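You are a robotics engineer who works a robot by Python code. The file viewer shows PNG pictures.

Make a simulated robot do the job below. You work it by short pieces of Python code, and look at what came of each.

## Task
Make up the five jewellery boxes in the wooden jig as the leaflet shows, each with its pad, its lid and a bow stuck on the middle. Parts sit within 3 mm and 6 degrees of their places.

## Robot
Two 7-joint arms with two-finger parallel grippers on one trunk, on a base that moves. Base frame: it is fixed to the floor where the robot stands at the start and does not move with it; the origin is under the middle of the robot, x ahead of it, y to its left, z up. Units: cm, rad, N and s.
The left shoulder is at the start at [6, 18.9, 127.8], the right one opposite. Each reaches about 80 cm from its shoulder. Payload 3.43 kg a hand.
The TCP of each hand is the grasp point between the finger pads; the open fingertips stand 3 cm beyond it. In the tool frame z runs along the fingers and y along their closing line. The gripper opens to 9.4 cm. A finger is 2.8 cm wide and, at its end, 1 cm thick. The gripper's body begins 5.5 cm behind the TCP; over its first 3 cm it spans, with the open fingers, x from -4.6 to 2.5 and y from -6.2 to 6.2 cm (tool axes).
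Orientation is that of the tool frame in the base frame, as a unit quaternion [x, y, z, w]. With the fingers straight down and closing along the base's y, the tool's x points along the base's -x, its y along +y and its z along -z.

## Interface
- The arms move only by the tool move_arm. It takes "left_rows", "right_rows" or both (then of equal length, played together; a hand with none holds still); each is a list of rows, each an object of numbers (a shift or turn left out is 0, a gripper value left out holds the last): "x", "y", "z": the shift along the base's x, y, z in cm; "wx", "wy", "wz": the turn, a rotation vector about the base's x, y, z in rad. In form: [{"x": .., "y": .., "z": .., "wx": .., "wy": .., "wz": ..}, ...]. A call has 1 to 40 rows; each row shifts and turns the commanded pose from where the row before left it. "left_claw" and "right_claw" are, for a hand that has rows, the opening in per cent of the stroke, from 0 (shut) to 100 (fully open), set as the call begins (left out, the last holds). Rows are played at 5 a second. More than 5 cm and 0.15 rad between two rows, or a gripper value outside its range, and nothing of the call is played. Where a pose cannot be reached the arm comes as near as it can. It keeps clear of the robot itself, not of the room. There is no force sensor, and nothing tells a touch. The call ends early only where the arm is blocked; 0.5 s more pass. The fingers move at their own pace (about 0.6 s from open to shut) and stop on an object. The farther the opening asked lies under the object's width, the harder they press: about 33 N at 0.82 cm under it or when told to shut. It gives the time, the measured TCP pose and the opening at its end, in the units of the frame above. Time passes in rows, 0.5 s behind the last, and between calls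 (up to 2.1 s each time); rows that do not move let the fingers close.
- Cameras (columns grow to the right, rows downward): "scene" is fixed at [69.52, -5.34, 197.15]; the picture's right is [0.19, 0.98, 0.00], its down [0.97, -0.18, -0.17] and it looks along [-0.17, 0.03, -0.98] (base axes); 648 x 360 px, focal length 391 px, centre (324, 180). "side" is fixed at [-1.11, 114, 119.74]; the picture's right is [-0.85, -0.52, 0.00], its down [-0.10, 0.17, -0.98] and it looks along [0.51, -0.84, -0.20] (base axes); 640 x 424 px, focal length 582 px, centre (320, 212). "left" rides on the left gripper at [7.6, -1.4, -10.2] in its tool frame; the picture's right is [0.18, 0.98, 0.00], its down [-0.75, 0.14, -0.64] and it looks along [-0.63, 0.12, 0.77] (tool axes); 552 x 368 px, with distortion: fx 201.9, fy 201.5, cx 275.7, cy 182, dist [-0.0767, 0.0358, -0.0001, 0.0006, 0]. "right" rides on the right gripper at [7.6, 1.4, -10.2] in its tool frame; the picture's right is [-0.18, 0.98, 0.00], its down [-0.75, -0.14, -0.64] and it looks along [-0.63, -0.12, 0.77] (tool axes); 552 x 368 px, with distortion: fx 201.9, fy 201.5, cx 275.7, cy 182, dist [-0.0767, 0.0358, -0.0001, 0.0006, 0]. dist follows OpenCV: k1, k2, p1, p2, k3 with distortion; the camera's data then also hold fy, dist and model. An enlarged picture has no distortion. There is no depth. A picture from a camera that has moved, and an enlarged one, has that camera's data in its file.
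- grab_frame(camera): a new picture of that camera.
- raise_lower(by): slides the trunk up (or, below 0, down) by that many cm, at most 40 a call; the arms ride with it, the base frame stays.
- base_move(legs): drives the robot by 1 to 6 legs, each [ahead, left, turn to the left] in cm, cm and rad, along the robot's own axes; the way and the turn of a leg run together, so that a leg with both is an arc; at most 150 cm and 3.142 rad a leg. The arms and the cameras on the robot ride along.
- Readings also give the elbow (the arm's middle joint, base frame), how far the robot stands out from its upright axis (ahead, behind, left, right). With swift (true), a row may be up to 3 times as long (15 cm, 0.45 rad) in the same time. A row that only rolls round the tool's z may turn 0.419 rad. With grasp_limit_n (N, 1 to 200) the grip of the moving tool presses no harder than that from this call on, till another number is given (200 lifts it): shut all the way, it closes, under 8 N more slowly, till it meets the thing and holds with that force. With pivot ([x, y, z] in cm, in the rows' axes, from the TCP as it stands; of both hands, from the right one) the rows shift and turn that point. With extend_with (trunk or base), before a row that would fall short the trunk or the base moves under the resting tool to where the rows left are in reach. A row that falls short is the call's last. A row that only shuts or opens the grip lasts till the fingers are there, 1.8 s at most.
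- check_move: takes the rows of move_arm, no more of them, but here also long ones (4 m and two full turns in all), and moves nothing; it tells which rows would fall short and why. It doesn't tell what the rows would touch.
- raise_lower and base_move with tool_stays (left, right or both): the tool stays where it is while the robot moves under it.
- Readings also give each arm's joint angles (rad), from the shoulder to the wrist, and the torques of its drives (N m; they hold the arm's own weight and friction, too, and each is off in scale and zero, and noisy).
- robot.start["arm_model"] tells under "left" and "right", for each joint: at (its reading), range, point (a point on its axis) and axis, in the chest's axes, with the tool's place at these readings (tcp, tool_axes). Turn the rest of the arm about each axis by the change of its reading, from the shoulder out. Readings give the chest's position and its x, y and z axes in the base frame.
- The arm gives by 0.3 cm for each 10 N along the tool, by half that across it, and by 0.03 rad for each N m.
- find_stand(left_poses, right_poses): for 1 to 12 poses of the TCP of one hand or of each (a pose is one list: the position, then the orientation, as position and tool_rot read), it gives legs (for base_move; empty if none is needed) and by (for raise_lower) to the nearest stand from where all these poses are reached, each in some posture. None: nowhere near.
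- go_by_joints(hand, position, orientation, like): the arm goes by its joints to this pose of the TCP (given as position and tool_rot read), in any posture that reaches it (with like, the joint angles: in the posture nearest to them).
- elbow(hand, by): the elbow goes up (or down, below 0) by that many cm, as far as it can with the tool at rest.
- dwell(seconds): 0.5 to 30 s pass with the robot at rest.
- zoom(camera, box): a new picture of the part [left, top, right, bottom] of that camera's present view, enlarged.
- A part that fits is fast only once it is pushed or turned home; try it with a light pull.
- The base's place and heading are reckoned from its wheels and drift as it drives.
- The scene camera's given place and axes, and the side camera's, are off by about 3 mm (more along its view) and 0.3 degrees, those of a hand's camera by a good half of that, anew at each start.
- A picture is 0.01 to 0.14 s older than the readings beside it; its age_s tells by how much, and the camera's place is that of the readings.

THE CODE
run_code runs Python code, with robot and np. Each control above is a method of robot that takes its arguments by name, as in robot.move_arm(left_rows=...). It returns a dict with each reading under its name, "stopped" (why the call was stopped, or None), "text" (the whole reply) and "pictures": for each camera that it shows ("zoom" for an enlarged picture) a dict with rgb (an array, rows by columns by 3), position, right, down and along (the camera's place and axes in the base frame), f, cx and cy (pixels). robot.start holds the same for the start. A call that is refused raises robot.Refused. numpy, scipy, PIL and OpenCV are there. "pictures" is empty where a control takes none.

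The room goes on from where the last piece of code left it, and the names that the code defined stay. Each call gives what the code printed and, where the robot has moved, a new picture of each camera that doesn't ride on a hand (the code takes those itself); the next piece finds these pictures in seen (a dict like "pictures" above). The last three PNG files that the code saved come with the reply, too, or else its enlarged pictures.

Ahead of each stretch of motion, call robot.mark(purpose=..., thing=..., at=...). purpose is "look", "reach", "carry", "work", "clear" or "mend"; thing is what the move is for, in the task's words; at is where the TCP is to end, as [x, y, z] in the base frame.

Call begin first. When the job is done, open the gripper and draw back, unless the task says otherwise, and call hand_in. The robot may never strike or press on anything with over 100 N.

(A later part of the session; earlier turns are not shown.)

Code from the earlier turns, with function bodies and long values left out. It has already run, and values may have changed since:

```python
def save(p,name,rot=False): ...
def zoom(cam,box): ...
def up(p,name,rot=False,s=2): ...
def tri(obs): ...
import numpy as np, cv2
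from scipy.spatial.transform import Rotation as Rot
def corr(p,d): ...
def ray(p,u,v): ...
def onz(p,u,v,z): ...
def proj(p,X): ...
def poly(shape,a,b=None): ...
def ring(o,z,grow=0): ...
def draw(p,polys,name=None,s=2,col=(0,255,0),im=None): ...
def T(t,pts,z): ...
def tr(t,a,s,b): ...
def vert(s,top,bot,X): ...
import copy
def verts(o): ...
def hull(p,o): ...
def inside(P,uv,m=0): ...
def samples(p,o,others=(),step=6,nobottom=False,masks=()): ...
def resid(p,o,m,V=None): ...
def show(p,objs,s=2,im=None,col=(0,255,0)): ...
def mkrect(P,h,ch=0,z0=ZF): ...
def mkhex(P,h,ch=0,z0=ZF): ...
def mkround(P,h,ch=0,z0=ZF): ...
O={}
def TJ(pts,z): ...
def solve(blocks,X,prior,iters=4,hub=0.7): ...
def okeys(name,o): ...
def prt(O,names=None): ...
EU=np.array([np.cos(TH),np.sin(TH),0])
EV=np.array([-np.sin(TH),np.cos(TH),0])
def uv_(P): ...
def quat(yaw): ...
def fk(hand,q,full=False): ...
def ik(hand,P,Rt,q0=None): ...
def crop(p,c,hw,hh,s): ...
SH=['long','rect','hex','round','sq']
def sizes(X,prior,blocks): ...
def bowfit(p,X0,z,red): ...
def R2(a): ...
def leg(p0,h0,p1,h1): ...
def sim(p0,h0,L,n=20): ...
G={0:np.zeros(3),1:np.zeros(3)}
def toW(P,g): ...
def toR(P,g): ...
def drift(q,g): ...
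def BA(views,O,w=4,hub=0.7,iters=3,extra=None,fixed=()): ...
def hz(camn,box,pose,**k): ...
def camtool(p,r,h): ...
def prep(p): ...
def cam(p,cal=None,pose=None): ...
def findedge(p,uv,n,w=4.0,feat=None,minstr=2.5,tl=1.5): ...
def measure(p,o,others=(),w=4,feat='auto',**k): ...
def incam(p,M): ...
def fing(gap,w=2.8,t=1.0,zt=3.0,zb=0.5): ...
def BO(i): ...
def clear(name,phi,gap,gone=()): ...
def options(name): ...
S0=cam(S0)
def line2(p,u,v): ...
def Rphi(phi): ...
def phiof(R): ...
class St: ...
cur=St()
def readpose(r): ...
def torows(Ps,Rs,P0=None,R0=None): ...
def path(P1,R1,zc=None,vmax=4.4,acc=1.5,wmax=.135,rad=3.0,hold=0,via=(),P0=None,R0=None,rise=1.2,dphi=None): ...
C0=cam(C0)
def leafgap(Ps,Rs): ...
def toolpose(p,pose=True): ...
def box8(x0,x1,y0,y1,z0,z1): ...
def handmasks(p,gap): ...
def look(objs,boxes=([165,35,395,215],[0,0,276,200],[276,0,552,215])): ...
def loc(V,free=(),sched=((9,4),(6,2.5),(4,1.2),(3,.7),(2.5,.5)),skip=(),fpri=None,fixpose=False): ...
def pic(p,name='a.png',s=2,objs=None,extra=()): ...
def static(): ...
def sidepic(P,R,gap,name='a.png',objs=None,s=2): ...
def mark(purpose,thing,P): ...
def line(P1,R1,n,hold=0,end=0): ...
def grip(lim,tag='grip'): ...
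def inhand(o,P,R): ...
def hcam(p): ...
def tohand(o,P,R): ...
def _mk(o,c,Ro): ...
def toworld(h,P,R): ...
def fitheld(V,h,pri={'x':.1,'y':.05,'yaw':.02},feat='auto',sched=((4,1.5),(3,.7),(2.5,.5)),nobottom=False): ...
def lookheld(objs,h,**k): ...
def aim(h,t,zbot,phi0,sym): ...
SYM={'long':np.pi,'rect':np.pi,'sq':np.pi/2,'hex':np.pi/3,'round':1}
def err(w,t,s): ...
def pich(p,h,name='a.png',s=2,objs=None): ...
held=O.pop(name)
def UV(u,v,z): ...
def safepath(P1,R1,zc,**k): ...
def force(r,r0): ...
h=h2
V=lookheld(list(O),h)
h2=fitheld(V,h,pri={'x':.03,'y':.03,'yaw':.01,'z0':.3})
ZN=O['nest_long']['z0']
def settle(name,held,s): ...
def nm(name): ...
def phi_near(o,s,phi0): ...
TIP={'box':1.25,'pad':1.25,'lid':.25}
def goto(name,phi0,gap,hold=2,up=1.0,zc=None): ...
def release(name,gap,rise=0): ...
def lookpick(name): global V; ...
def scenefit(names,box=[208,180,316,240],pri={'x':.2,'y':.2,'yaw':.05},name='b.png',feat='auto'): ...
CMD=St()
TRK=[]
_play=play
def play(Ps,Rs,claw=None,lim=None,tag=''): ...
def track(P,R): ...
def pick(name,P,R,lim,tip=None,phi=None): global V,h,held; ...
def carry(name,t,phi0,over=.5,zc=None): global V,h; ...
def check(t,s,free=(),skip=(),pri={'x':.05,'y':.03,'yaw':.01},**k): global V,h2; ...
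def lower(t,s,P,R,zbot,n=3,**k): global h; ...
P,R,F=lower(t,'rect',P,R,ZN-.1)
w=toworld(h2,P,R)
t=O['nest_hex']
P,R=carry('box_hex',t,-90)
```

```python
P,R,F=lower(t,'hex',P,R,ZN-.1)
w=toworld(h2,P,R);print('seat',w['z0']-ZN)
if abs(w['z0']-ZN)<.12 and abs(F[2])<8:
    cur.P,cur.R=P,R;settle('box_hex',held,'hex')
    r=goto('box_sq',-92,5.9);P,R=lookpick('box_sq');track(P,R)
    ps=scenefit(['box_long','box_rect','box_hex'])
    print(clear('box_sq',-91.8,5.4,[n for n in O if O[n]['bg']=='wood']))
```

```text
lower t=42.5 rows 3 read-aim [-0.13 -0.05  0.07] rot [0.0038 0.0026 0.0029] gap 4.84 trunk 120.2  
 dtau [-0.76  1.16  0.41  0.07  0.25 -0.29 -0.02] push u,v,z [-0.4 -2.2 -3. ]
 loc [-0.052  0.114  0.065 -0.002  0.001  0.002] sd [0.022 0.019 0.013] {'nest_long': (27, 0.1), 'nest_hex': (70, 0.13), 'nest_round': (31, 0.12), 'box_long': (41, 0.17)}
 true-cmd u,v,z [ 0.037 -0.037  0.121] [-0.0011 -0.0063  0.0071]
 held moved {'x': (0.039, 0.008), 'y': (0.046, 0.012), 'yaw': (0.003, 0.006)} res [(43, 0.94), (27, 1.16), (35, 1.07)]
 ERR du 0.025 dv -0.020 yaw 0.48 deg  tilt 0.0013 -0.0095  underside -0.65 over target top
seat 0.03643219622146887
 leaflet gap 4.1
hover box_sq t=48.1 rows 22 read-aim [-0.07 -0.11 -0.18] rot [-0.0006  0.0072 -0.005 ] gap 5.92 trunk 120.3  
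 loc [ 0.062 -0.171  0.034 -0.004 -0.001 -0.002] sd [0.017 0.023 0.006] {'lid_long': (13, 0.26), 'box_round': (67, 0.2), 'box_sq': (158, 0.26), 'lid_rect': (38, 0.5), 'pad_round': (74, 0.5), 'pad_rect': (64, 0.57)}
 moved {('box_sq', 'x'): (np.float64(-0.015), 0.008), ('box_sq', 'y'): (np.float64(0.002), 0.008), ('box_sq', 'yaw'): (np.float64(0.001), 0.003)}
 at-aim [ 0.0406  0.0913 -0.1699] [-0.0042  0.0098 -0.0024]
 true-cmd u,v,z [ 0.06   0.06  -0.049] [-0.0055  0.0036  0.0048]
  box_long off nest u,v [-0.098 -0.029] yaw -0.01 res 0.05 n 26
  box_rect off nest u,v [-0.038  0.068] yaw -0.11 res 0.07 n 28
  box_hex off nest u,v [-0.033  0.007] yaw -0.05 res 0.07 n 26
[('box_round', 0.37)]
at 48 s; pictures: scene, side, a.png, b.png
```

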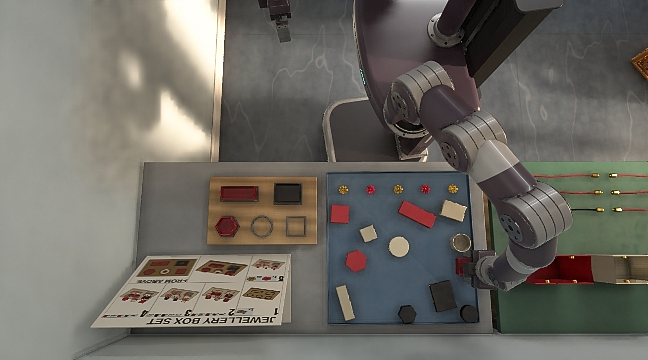

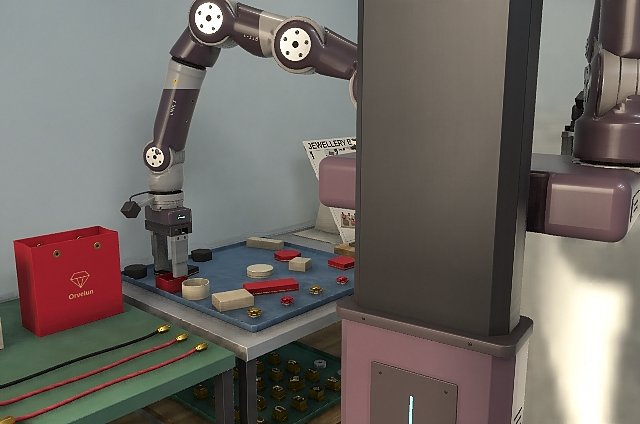

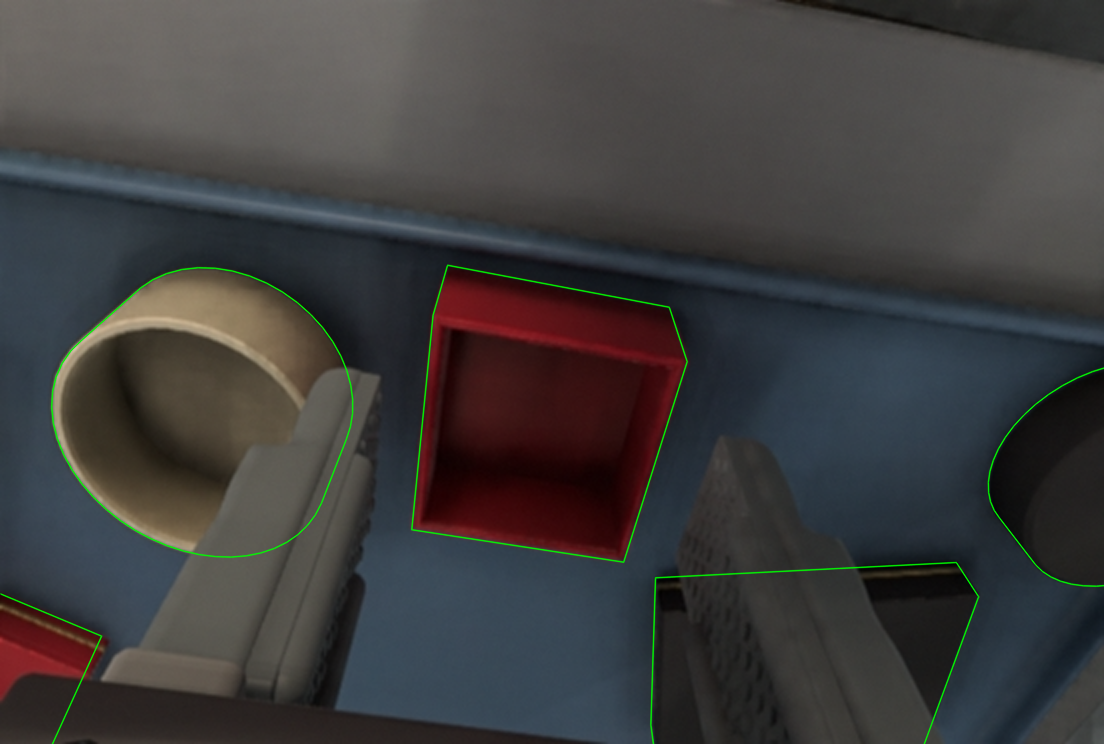

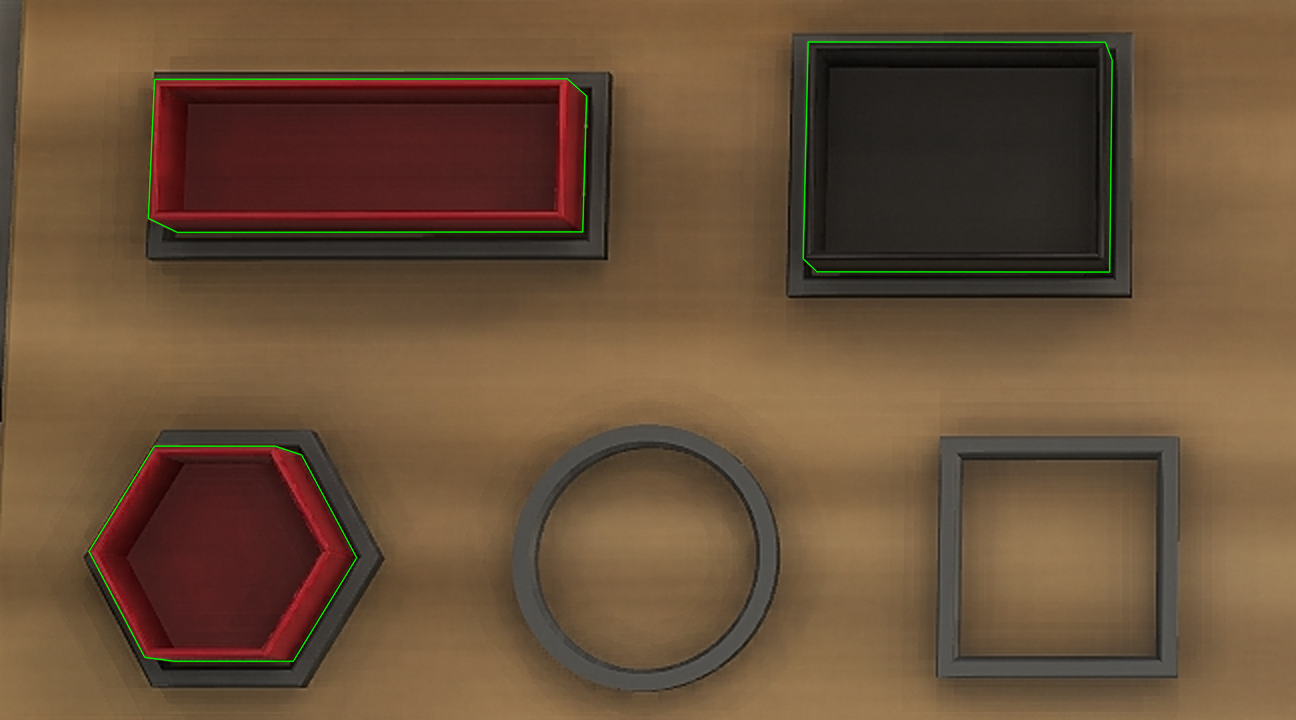

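```python
STORE=[]
def pick(name,P,R,lim,tip=None,gap=None,bias=(0,0,0)):
    global V,h,held
    o=O[name];t,s=name.split('_');cur.P,cur.R=P,R;STORE.append((V,copy.deepcopy(O),name))
    ph=phi_near(o,s,phiof(R))
    P1=np.array([o['x'],o['y'],o['z0']+(tip or TIP[t])+3])+bias
    play(*line(P1,Rphi(ph),3 if gap is None else 4),claw=gap,tag='down');r=grip(lim)
    V=look(list(O));P,R=loc(V,free=[name]);track(P,R);pic(V[0],'c.png')
    h=tohand(o,P,R);print(' in hand',{k:round(float(h[k]),3) for k in ('x','y','z0','yaw','tx','ty')},'gap',r['left_finger_gap'])
    cur.P,cur.R=P,R;held=O.pop(name);return h
pick('box_sq',P,R,15,tip=1.35,gap=5.4)
t=O['nest_sq'];P,R=carry('box_sq',t,-90)
```

```text
down t=49.4 rows 4 read-aim [-0.07 -0.05 -0.22] rot [ 0.0025 -0.0031 -0.0051] gap 5.38 trunk 120.3  
grip t=50.5 rows 1 read-aim [-0.11 -0.1  -0.15] rot [ 0.0031  0.0025 -0.0051] gap 4.47 trunk 120.3  
 loc [ 0.032  0.001  0.134 -0.002  0.001  0.   ] sd [0.014 0.024 0.005] {'box_round': (68, 0.18), 'box_sq': (94, 0.37), 'lid_rect': (23, 0.4), 'pad_round': (66, 0.54), 'pad_rect': (64, 0.28)}
 moved {('box_sq', 'x'): (np.float64(0.04), 0.012), ('box_sq', 'y'): (np.float64(-0.036), 0.006), ('box_sq', 'yaw'): (np.float64(-0.006), 0.004)}
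 true-cmd u,v,z [ 0.077  0.049 -0.198] [-0.0039  0.004   0.0011]
 in hand {'x': 0.02, 'y': 0.031, 'z0': -4.201, 'yaw': 1.568, 'tx': 0.001, 'ty': -0.001} gap 4.47
 leaflet gap 4.6
carry box_sq t=54.4 rows 16 read-aim [-0.06 -0.21  0.2 ] rot [ 0.0016  0.0013 -0.0001] gap 4.44 trunk 120.4  
 loc [ 0.083 -0.068  0.057  0.002 -0.002  0.001] sd [0.021 0.023 0.011] {'nest_rect': (44, 0.09), 'nest_sq': (58, 0.08), 'nest_round': (44, 0.09), 'box_rect': (39, 0.06)}
 true-cmd u,v,z [ 0.016 -0.171 -0.008] [-0.001   0.0068  0.0004]
 held moved {'x': (-0.023, 0.005), 'y': (0.003, 0.01), 'yaw': (-0.0, 0.003)} res [(36, 0.3), (24, 0.21), (34, 0.18)]
 ERR du -0.068 dv -0.189 yaw -0.06 deg  tilt 0.0015 0.0024  underside 0.69 over target top
at 54 s; pictures: scene, side, c.png, a.png
```

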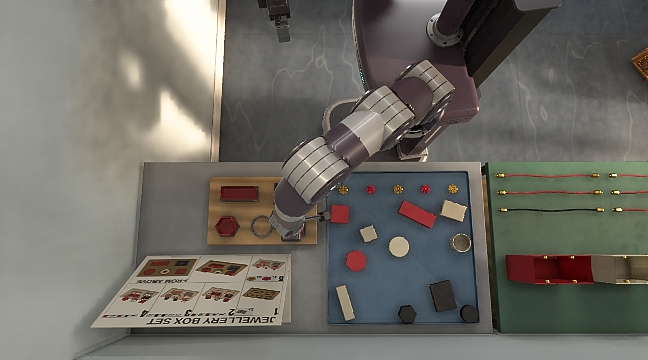

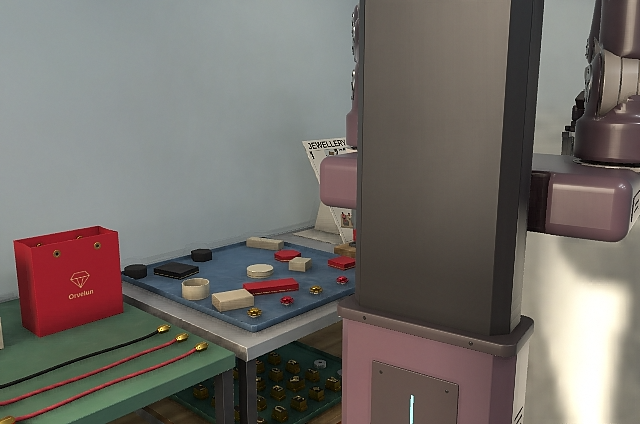

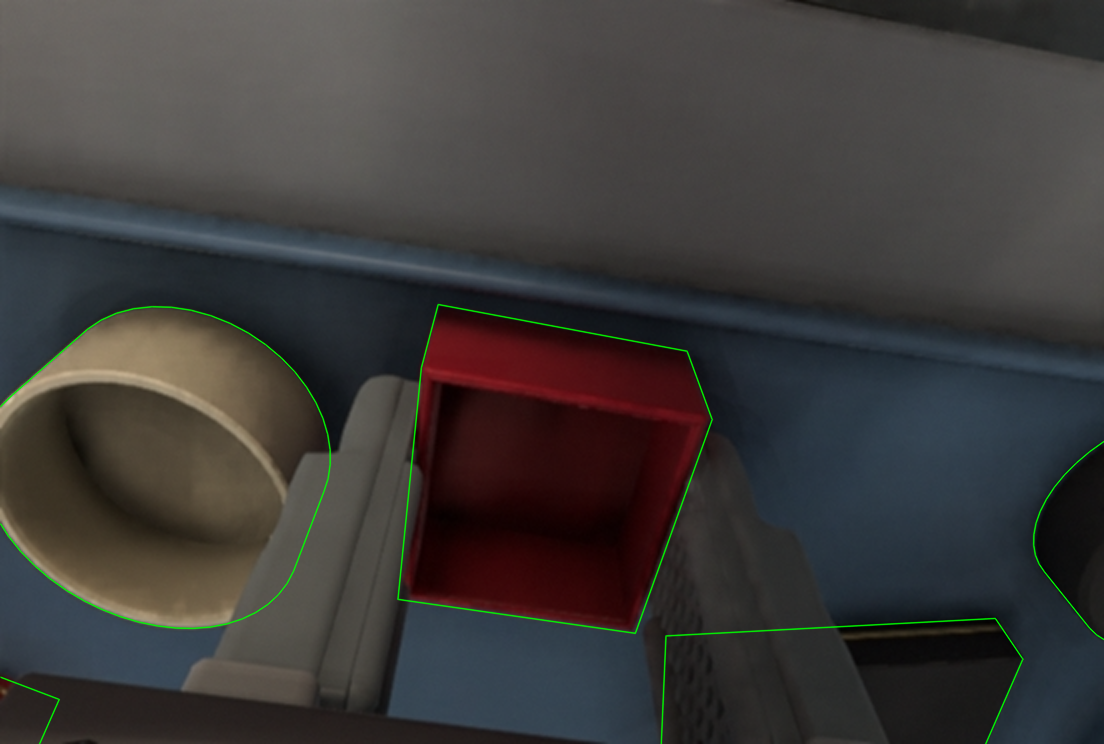

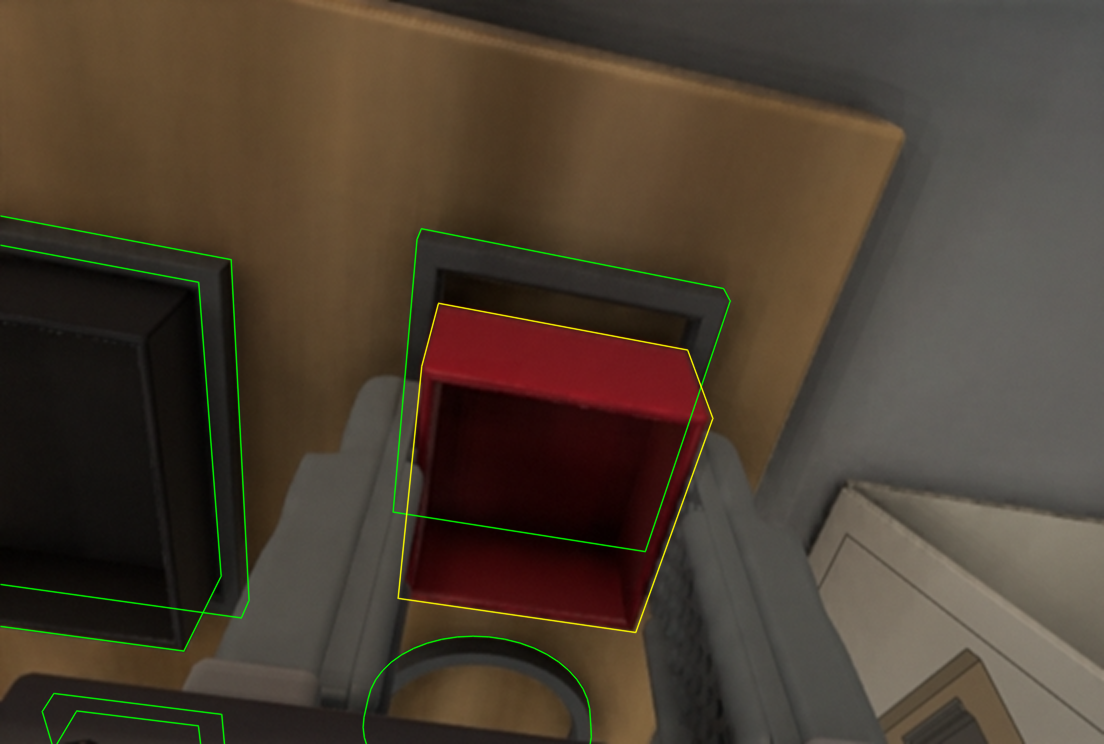

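```python
def fkw(r):
    Pt,Rt=fk('left',np.array(r['left_joint angles']))
    Rc=Rot.from_euler('z',-1.5955+G[1][2]);base=toW([24.0,27.6,0],G[1])
    return Rc.apply(Pt)+base+[0,0,197.7+r['trunk travel left (down, up)'][0]*-1-155],Rc*Rot.from_matrix(Rt)
def uvz(d): return np.array([d@EU,d@EV,d[2]])
np.set_printoptions(precision=3)
for tag,i,Pc,Rc,Pt,Rt,r in TRK:
    q=np.array(r['left_joint angles']);Pf,Rf=fkw(r)
    _,Rk,pts,ax=fk('left',q,True);Pk=fk('left',q)[0];Q=Rot.from_euler('z',-1.5955+G[1][2])
    Jm=np.array([np.r_[Q.apply(np.cross(a,Pk-p)),Q.apply(a)] for a,p in zip(ax,pts)]).T
    rad=(Pt-toW([24,27.6,0],G[1])-Q.apply([5.8,18.8,0]));rad[2]=0;rad/=np.linalg.norm(rad);tan=np.array([-rad[1],rad[0],0])
    d=Pt-Pc;w=(Rt*Rc.inv()).as_rotvec();e=Pf-Pc;wf=(Rf*Rc.inv()).as_rotvec()
    print('%-16s'%tag,'true-cmd',uvz(d),'fk-cmd',uvz(e),'| rot',w,wf,'| rad,tan %.2f %.2f'%(d@rad,d@tan),r['trunk travel left (down, up)'][0])
for tag,pth,r in CMD.all: print('%-16s'%tag,r['left_joint angles'],uvz(readpose(r)[0]-pth[-1][0]))
```

```text
grip             true-cmd [-0.021 -0.101 -0.03 ] fk-cmd [-0.164 -0.227 -0.261] | rot [0.    0.004 0.005] [-0.004  0.001  0.005] | rad,tan 0.02 -0.10 -77.5
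carry box_rect   true-cmd [ 0.05  -0.101 -0.112] fk-cmd [-0.032 -0.088 -0.211] | rot [-0.002 -0.001  0.005] [-0.005 -0.001  0.005] | rad,tan 0.11 -0.00 -77.5
lower            true-cmd [ 0.03  -0.054 -0.066] fk-cmd [-0.077  0.003 -0.202] | rot [-0.003  0.     0.007] [-0.003  0.001  0.006] | rad,tan 0.06 0.00 -77.5
hover box_hex    true-cmd [-0.087  0.027 -0.072] fk-cmd [-0.397 -0.178 -0.112] | rot [-0.008  0.004  0.004] [-0.006 -0.001  0.005] | rad,tan -0.07 0.05 -77.5
grip             true-cmd [ 0.072 -0.035 -0.008] fk-cmd [-0.23  -0.264 -0.049] | rot [-0.005  0.004 -0.002] [-0.005 -0.    -0.002] | rad,tan 0.06 -0.06 -77.5
carry box_hex    true-cmd [ 0.059 -0.05  -0.016] fk-cmd [-0.074 -0.042  0.142] | rot [-0.003 -0.006  0.003] [-0.004 -0.005  0.001] | rad,tan 0.07 0.03 -77.5
lower            true-cmd [ 0.037 -0.037  0.121] fk-cmd [-0.061 -0.029  0.152] | rot [-0.001 -0.006  0.007] [-0.    -0.004  0.007] | rad,tan 0.05 0.02 -77.5
hover box_sq     true-cmd [ 0.06   0.06  -0.049] fk-cmd [-0.283 -0.189 -0.057] | rot [-0.005  0.004  0.005] [-0.003  0.003  0.004] | rad,tan 0.08 0.02 -77.5
grip             true-cmd [ 0.077  0.049 -0.198] fk-cmd [-0.171 -0.16  -0.211] | rot [-0.004  0.004  0.001] [-0.004  0.002  0.   ] | rad,tan 0.09 0.01 -77.5
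carry box_sq     true-cmd [ 0.016 -0.171 -0.008] fk-cmd [-0.161 -0.109  0.01 ] | rot [-0.001  0.007  0.   ] [-0.004  0.004 -0.002] | rad,tan 0.14 -0.10 -77.5
down             [1.059, 0.742, 0.627, 2.096, 0.003, -0.319, -1.513] [-0.046 -0.197 -0.154]
grip             [1.063, 0.738, 0.628, 2.098, -0.01, -0.323, -1.496] [-0.023 -0.213 -0.104]
carry box_rect   [0.318, 0.763, 0.45, 1.773, -0.026, 0.152, -0.438] [ 0.052 -0.163 -0.118]
lower            [0.318, 0.796, 0.459, 1.752, -0.016, 0.133, -0.449] [ 0.02  -0.231 -0.158]
hover box_hex    [1.737, 1.124, -0.206, 2.091, 0.019, 0.131, -2.307] [-0.3   -0.153 -0.405]
down             [1.726, 1.192, -0.19, 2.035, -0.059, 0.103, -2.22] [-0.034 -0.061 -0.206]
grip             [1.726, 1.19, -0.188, 2.037, -0.045, 0.098, -2.234] [-0.055 -0.055 -0.166]
carry box_hex    [0.328, 1.503, -0.271, 1.059, -0.009, 0.852, -0.473] [ 0.131 -0.085 -0.109]
lower            [0.328, 1.539, -0.265, 1.018, -0.009, 0.855, -0.471] [-0.061 -0.125  0.054]
hover box_sq     [1.922, 1.112, -0.045, 1.738, -0.009, 0.346, -2.098] [-0.014 -0.16  -0.058]
down             [1.92, 1.166, -0.026, 1.705, -0.009, 0.293, -2.096] [ 0.004 -0.004 -0.273]
grip             [1.92, 1.168, -0.028, 1.7, -0.009, 0.3, -2.096] [-0.027 -0.06  -0.203]
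carry box_sq     [0.572, 0.976, 0.096, 1.848, 0.0, 0.223, -0.723] [ 0.059 -0.171  0.003]
at 54 s; pictures: none, as the robot has not moved
```

```python
def lower(t,s,P,R,zbot,n=3,gain=1.0,**k):
    global h
    h=h2;cur.P,cur.R=P,R;w=toworld(h,P,R);r0=cur.r
    a=0 if s=='round' else (w['yaw']-t['yaw']+SYM[s]/2)%SYM[s]-SYM[s]/2
    P1=P+[gain*(t['x']-w['x']),gain*(t['y']-w['y']),zbot-w['z0']]
    r=play(*line(P1,Rot.from_euler('z',-a*.6)*R,n),tag='lower');F=force(r,r0)
    P,R=check(t,s,**k);return P,R,F
P,R,F=lower(t,'sq',P,R,ZN-.08,n=4,gain=.8,nobottom=True)
w=toworld(h2,P,R);print('seat',w['z0']-ZN)
if abs(w['z0']-ZN)<.12 and abs(F[2])<8:
    cur.P,cur.R=P,R;settle('box_sq',held,'sq')
    r=goto('box_round',-90,6.3);P,R=lookpick('box_round');track(P,R)
    ps=scenefit(['box_long','box_rect','box_hex','box_sq'])
    print(clear('box_round',-90,6.3,[n for n in O if O[n]['bg']=='wood']))
```

```text
lower t=55.5 rows 4 read-aim [0.07 0.03 0.08] rot [-0.002 -0.002 -0.   ] gap 4.44 trunk 120.4  
 dtau [ 0.18  2.12  1.72  0.72  0.06 -0.07 -0.07] push u,v,z [-0.   0.7 -5.4]
 loc [-0.007  0.105  0.039  0.002 -0.001 -0.001] sd [0.021 0.021 0.012] {'nest_rect': (43, 0.1), 'nest_sq': (49, 0.08), 'nest_round': (22, 0.1), 'box_rect': (19, 0.09)}
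 true-cmd u,v,z [ 0.046 -0.089  0.099] [-0.001  0.007 -0.   ]
 held moved {'x': (-0.026, 0.005), 'y': (0.01, 0.01), 'yaw': (0.003, 0.004)} res [(22, 0.22), (15, 0.12), (20, 0.23)]
 ERR du 0.027 dv 0.069 yaw 0.12 deg  tilt 0.0013 0.0022  underside -0.66 over target top
seat 0.02697786309512651
 leaflet gap 4.0
hover box_round t=60.7 rows 17 read-aim [-0.08 -0.22 -0.31] rot [ 0.003 -0.003 -0.002] gap 6.27 trunk 120.5  
 loc [ 0.075 -0.111  0.009 -0.001 -0.001  0.001] sd [0.024 0.028 0.01 ] {'pad_rect': (77, 0.15), 'box_round': (141, 0.08), 'lid_rect': (34, 0.19), 'pad_round': (56, 0.51)}
 moved {('box_round', 'x'): (np.float64(0.025), 0.012), ('box_round', 'y'): (np.float64(0.014), 0.007)}
 at-aim [ 0.067  0.031 -0.236] [ 0.    -0.003  0.001]
 true-cmd u,v,z [ 0.106 -0.045 -0.137] [-0.001  0.004  0.001]
  box_long off nest u,v [-0.098 -0.026] yaw -0.01 res 0.06 n 26
  box_rect off nest u,v [-0.037  0.067] yaw -0.11 res 0.08 n 28
  box_hex off nest u,v [-0.033  0.006] yaw -0.08 res 0.06 n 26
  box_sq off nest u,v [-0.006  0.044] yaw 0.01 res 0.03 n 28
[]
at 61 s; pictures: scene, side, a.png, b.png
```

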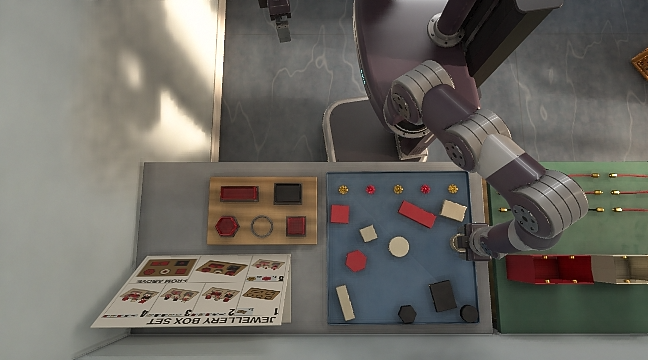

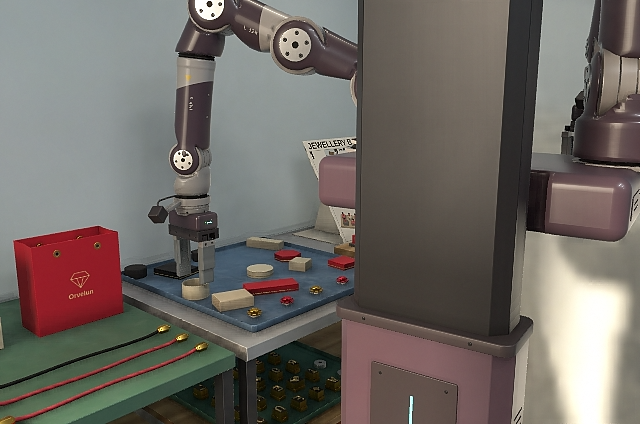

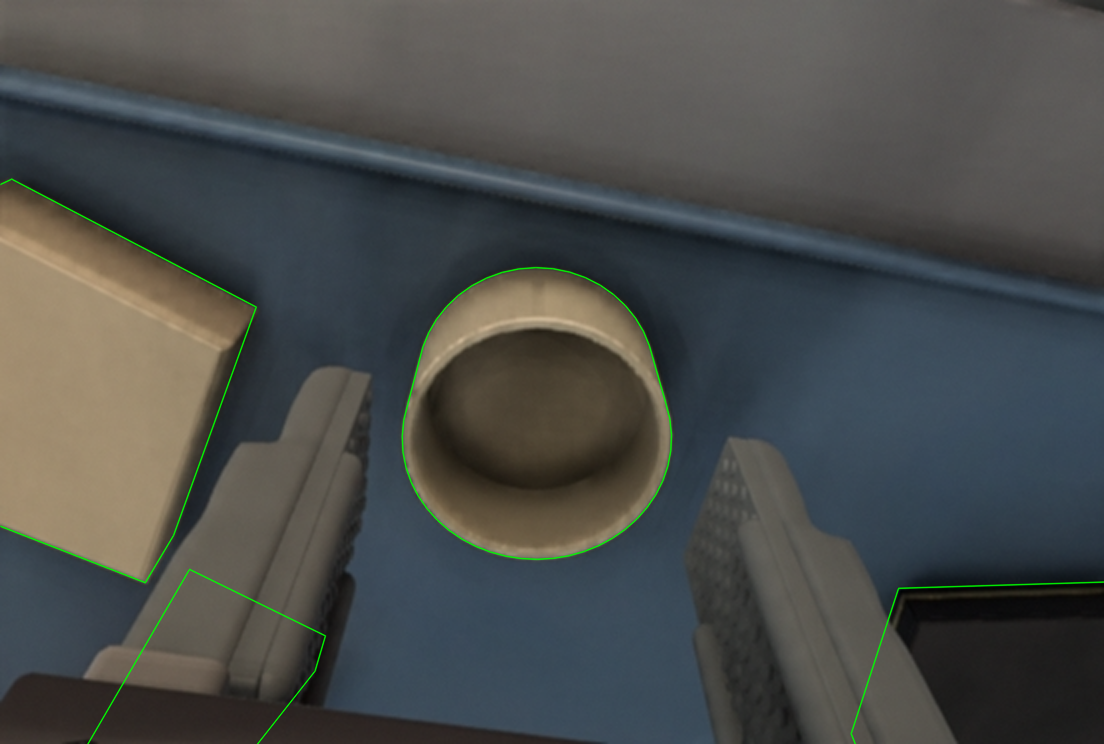

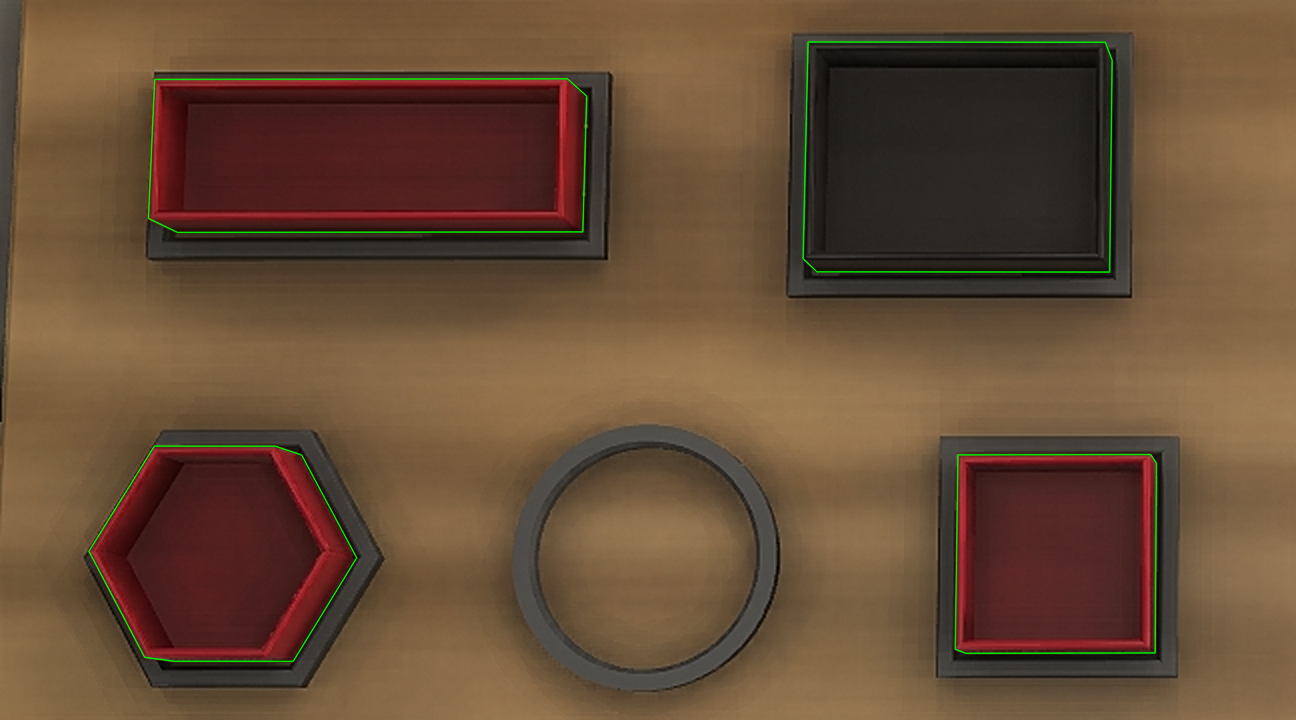

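```python
OFFS={'jig':(UV(.04,-.085,-.05),np.array([-.002,0,.003])),'tray':(UV(.05,-.01,-.08),np.array([-.004,.004,.002]))}
def rebase(reg):
    d,w=OFFS[reg];cur.P=CMD.P+d;cur.R=Rot.from_rotvec(w)*CMD.R
pick('box_round',P,R,15,tip=1.3)
rebase('jig');t=O['nest_round'];P,R=carry('box_round',t,-90)
```

```text
down t=62.3 rows 3 read-aim [-0.08 -0.11 -0.11] rot [ 0.001 -0.002 -0.003] gap 6.27 trunk 120.5  
grip t=64.2 rows 1 read-aim [ 0.05  0.03 -0.13] rot [-0.002 -0.001 -0.001] gap 5.10 trunk 120.5  
 loc [ 0.017 -0.067 -0.081 -0.002 -0.001  0.   ] sd [0.021 0.027 0.009] {'pad_rect': (90, 0.16), 'box_round': (98, 0.16), 'lid_rect': (29, 0.23), 'pad_round': (58, 0.65)}
 moved {('box_round', 'x'): (np.float64(0.036), 0.011), ('box_round', 'y'): (np.float64(0.053), 0.007)}
 true-cmd u,v,z [ 0.095  0.131 -0.095] [-0.003  0.002 -0.   ]
 in hand {'x': 0.112, 'y': 0.031, 'z0': -4.343, 'yaw': 1.76, 'tx': -0.002, 'ty': 0.002} gap 5.1
 leaflet gap 4.6
carry box_round t=68.9 rows 18 read-aim [-0.16  0.02 -0.03] rot [0. 0. 0.] gap 5.10 trunk 120.4  
 loc [ 0.019  0.076  0.1    0.001 -0.001  0.001] sd [0.017 0.014 0.007] {'nest_long': (36, 0.06), 'nest_rect': (17, 0.19), 'nest_sq': (33, 0.14), 'nest_hex': (42, 0.08), 'nest_round': (52, 0.16), 'box_rect': (23, 1.91), 'box_long': (12, 0.27), 'box_sq': (7, 0.31)}
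 true-cmd u,v,z [-0.052 -0.037  0.033] [-0.003  0.     0.004]
 held moved {'x': (0.003, 0.005), 'y': (-0.008, 0.007)} res [(37, 0.27), (23, 0.11), (35, 0.16)]
 ERR du -0.100 dv 0.041 yaw 0.00 deg  tilt 0.0009 0.0015  underside 0.58 over target top
at 69 s; pictures: scene, side, c.png, a.png
```

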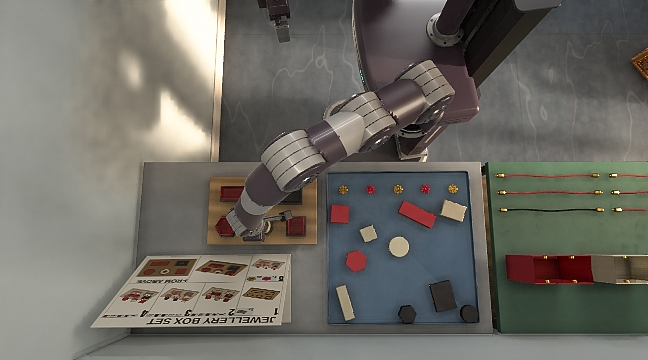

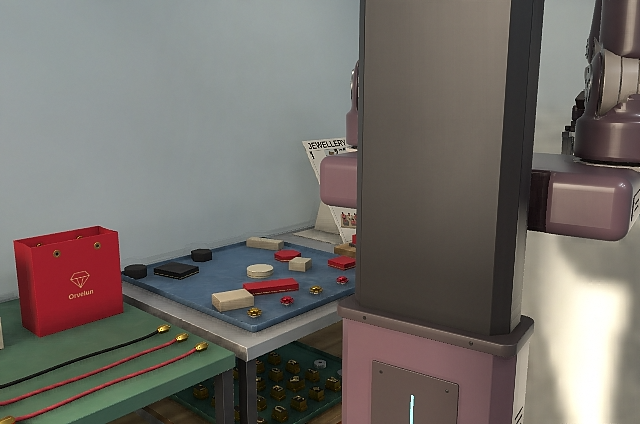

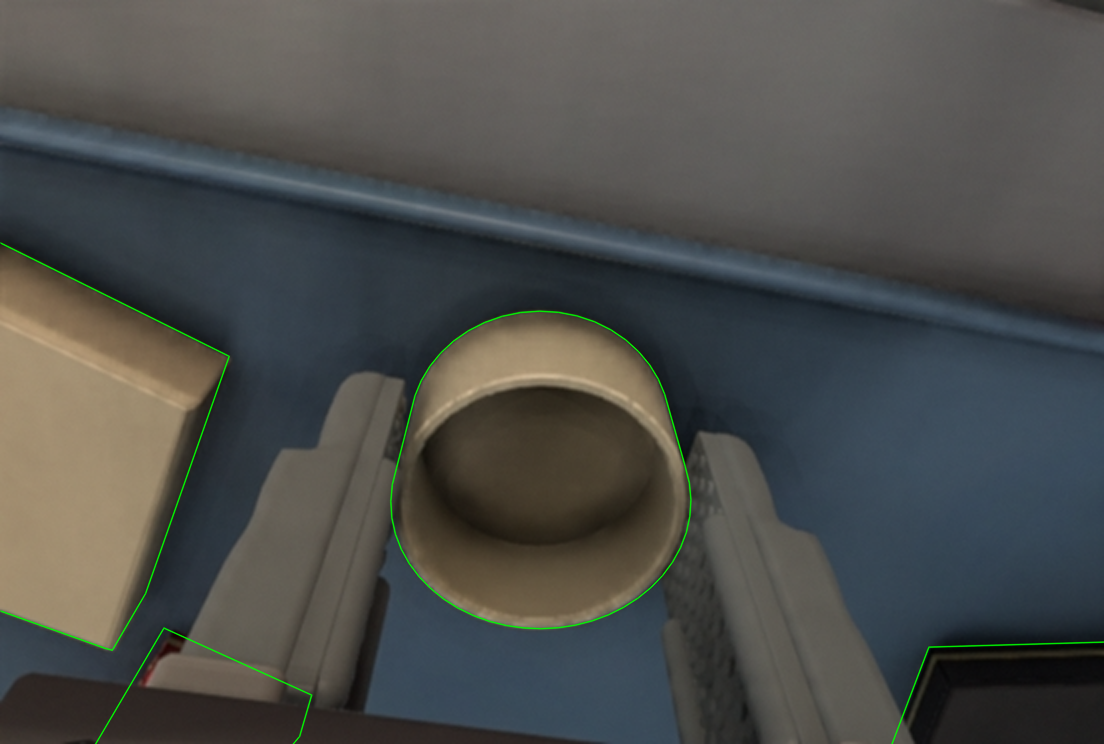

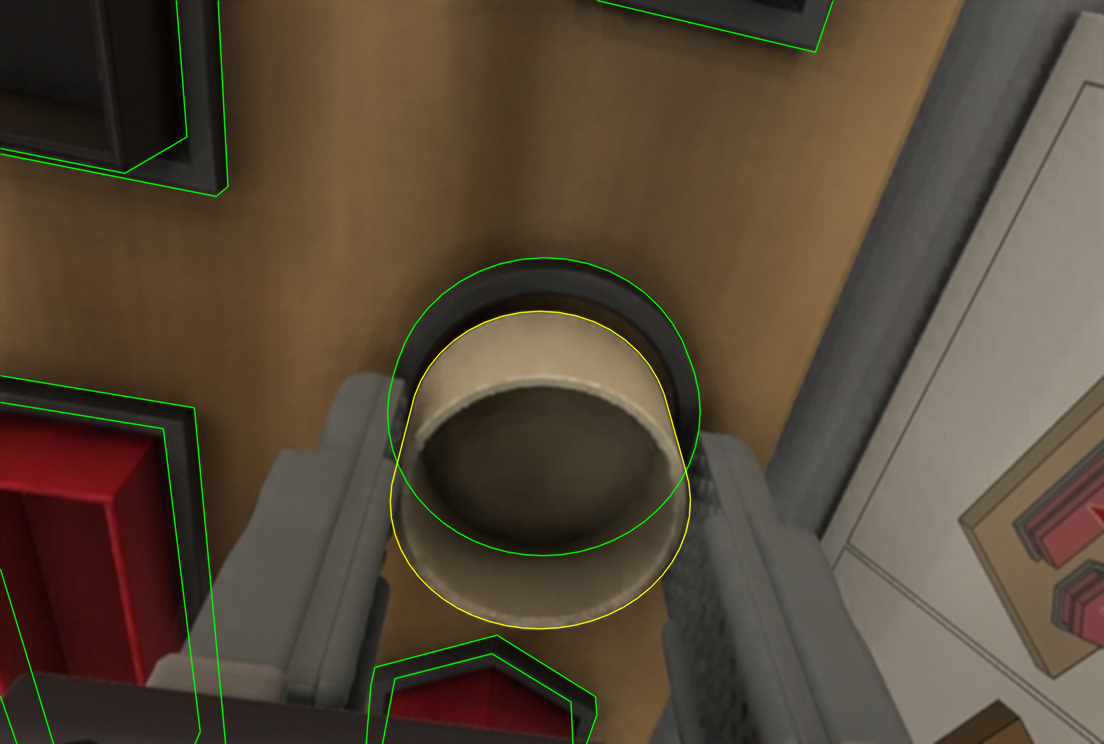

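```python
P,R,F=lower(t,'round',P,R,ZN-.08,n=3,gain=.7,nobottom=True)
w=toworld(h2,P,R);print('seat',w['z0']-ZN)
if abs(w['z0']-ZN)<.12 and abs(F[2])<8:
    rebase('tray');settle('box_round',held,'round')
    r=goto('pad_long',16,6.0);P,R=lookpick('pad_long');track(P,R)
    ps=scenefit(['box_'+s for s in SH])
```

```text
lower t=69.8 rows 3 read-aim [-0.03 -0.13 -0.04] rot [-0.    -0.001 -0.001] gap 5.10 trunk 120.4  
 dtau [-0.29  1.45  0.85  0.45  0.    0.    0.03] push u,v,z [-0.4 -0.4 -3.2]
 loc [-0.029 -0.04   0.012 -0.001  0.001 -0.   ] sd [0.015 0.013 0.007] {'nest_long': (33, 0.07), 'nest_rect': (17, 0.16), 'nest_sq': (33, 0.13), 'nest_hex': (22, 0.08), 'nest_round': (47, 0.15), 'box_long': (11, 0.3), 'box_rect': (19, 0.29), 'box_sq': (6, 0.56)}
 true-cmd u,v,z [ 0.005 -0.044  0.125] [-0.002 -0.001  0.004]
 held moved {'x': (-0.009, 0.006), 'y': (-0.007, 0.008)} res [(20, 0.32), (13, 0.16), (19, 0.31)]
 ERR du 0.023 dv 0.021 yaw 0.00 deg  tilt 0.0027 0.0005  underside -0.68 over target top
seat 0.01182874464323902
 leaflet gap 2.1
hover pad_long t=74.5 rows 20 read-aim [-0.05 -0.23 -0.03] rot [ 0.004  0.    -0.004] gap 6.03 trunk 120.4  
 loc [-0.127  0.114  0.195  0.002  0.004  0.004] sd [0.013 0.018 0.016] {'lid_hex': (52, 0.09), 'pad_long': (106, 0.1), 'pad_hex': (18, 0.13), 'lid_round': (10, 0.2), 'lid_rect': (23, 0.2)}
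 moved {('pad_long', 'x'): (np.float64(0.302), 0.008), ('pad_long', 'y'): (np.float64(0.081), 0.01), ('pad_long', 'yaw'): (np.float64(-0.005), 0.001)}
 at-aim [-0.072 -0.214 -0.109] [ 0.009  0.003 -0.004]
 true-cmd u,v,z [ 0.019 -0.234 -0.189] [ 0.006 -0.002 -0.002]
  box_long off nest u,v [-0.098 -0.027] yaw -0.00 res 0.05 n 26
  box_rect off nest u,v [-0.037  0.066] yaw -0.10 res 0.07 n 28
  box_hex off nest u,v [-0.033  0.007] yaw -0.05 res 0.07 n 26
  box_round off nest u,v [0.014 0.023] yaw 0.00 res 0.10 n 26
  box_sq off nest u,v [-0.006  0.043] yaw 0.02 res 0.03 n 28
at 75 s; pictures: scene, side, a.png, b.png
```

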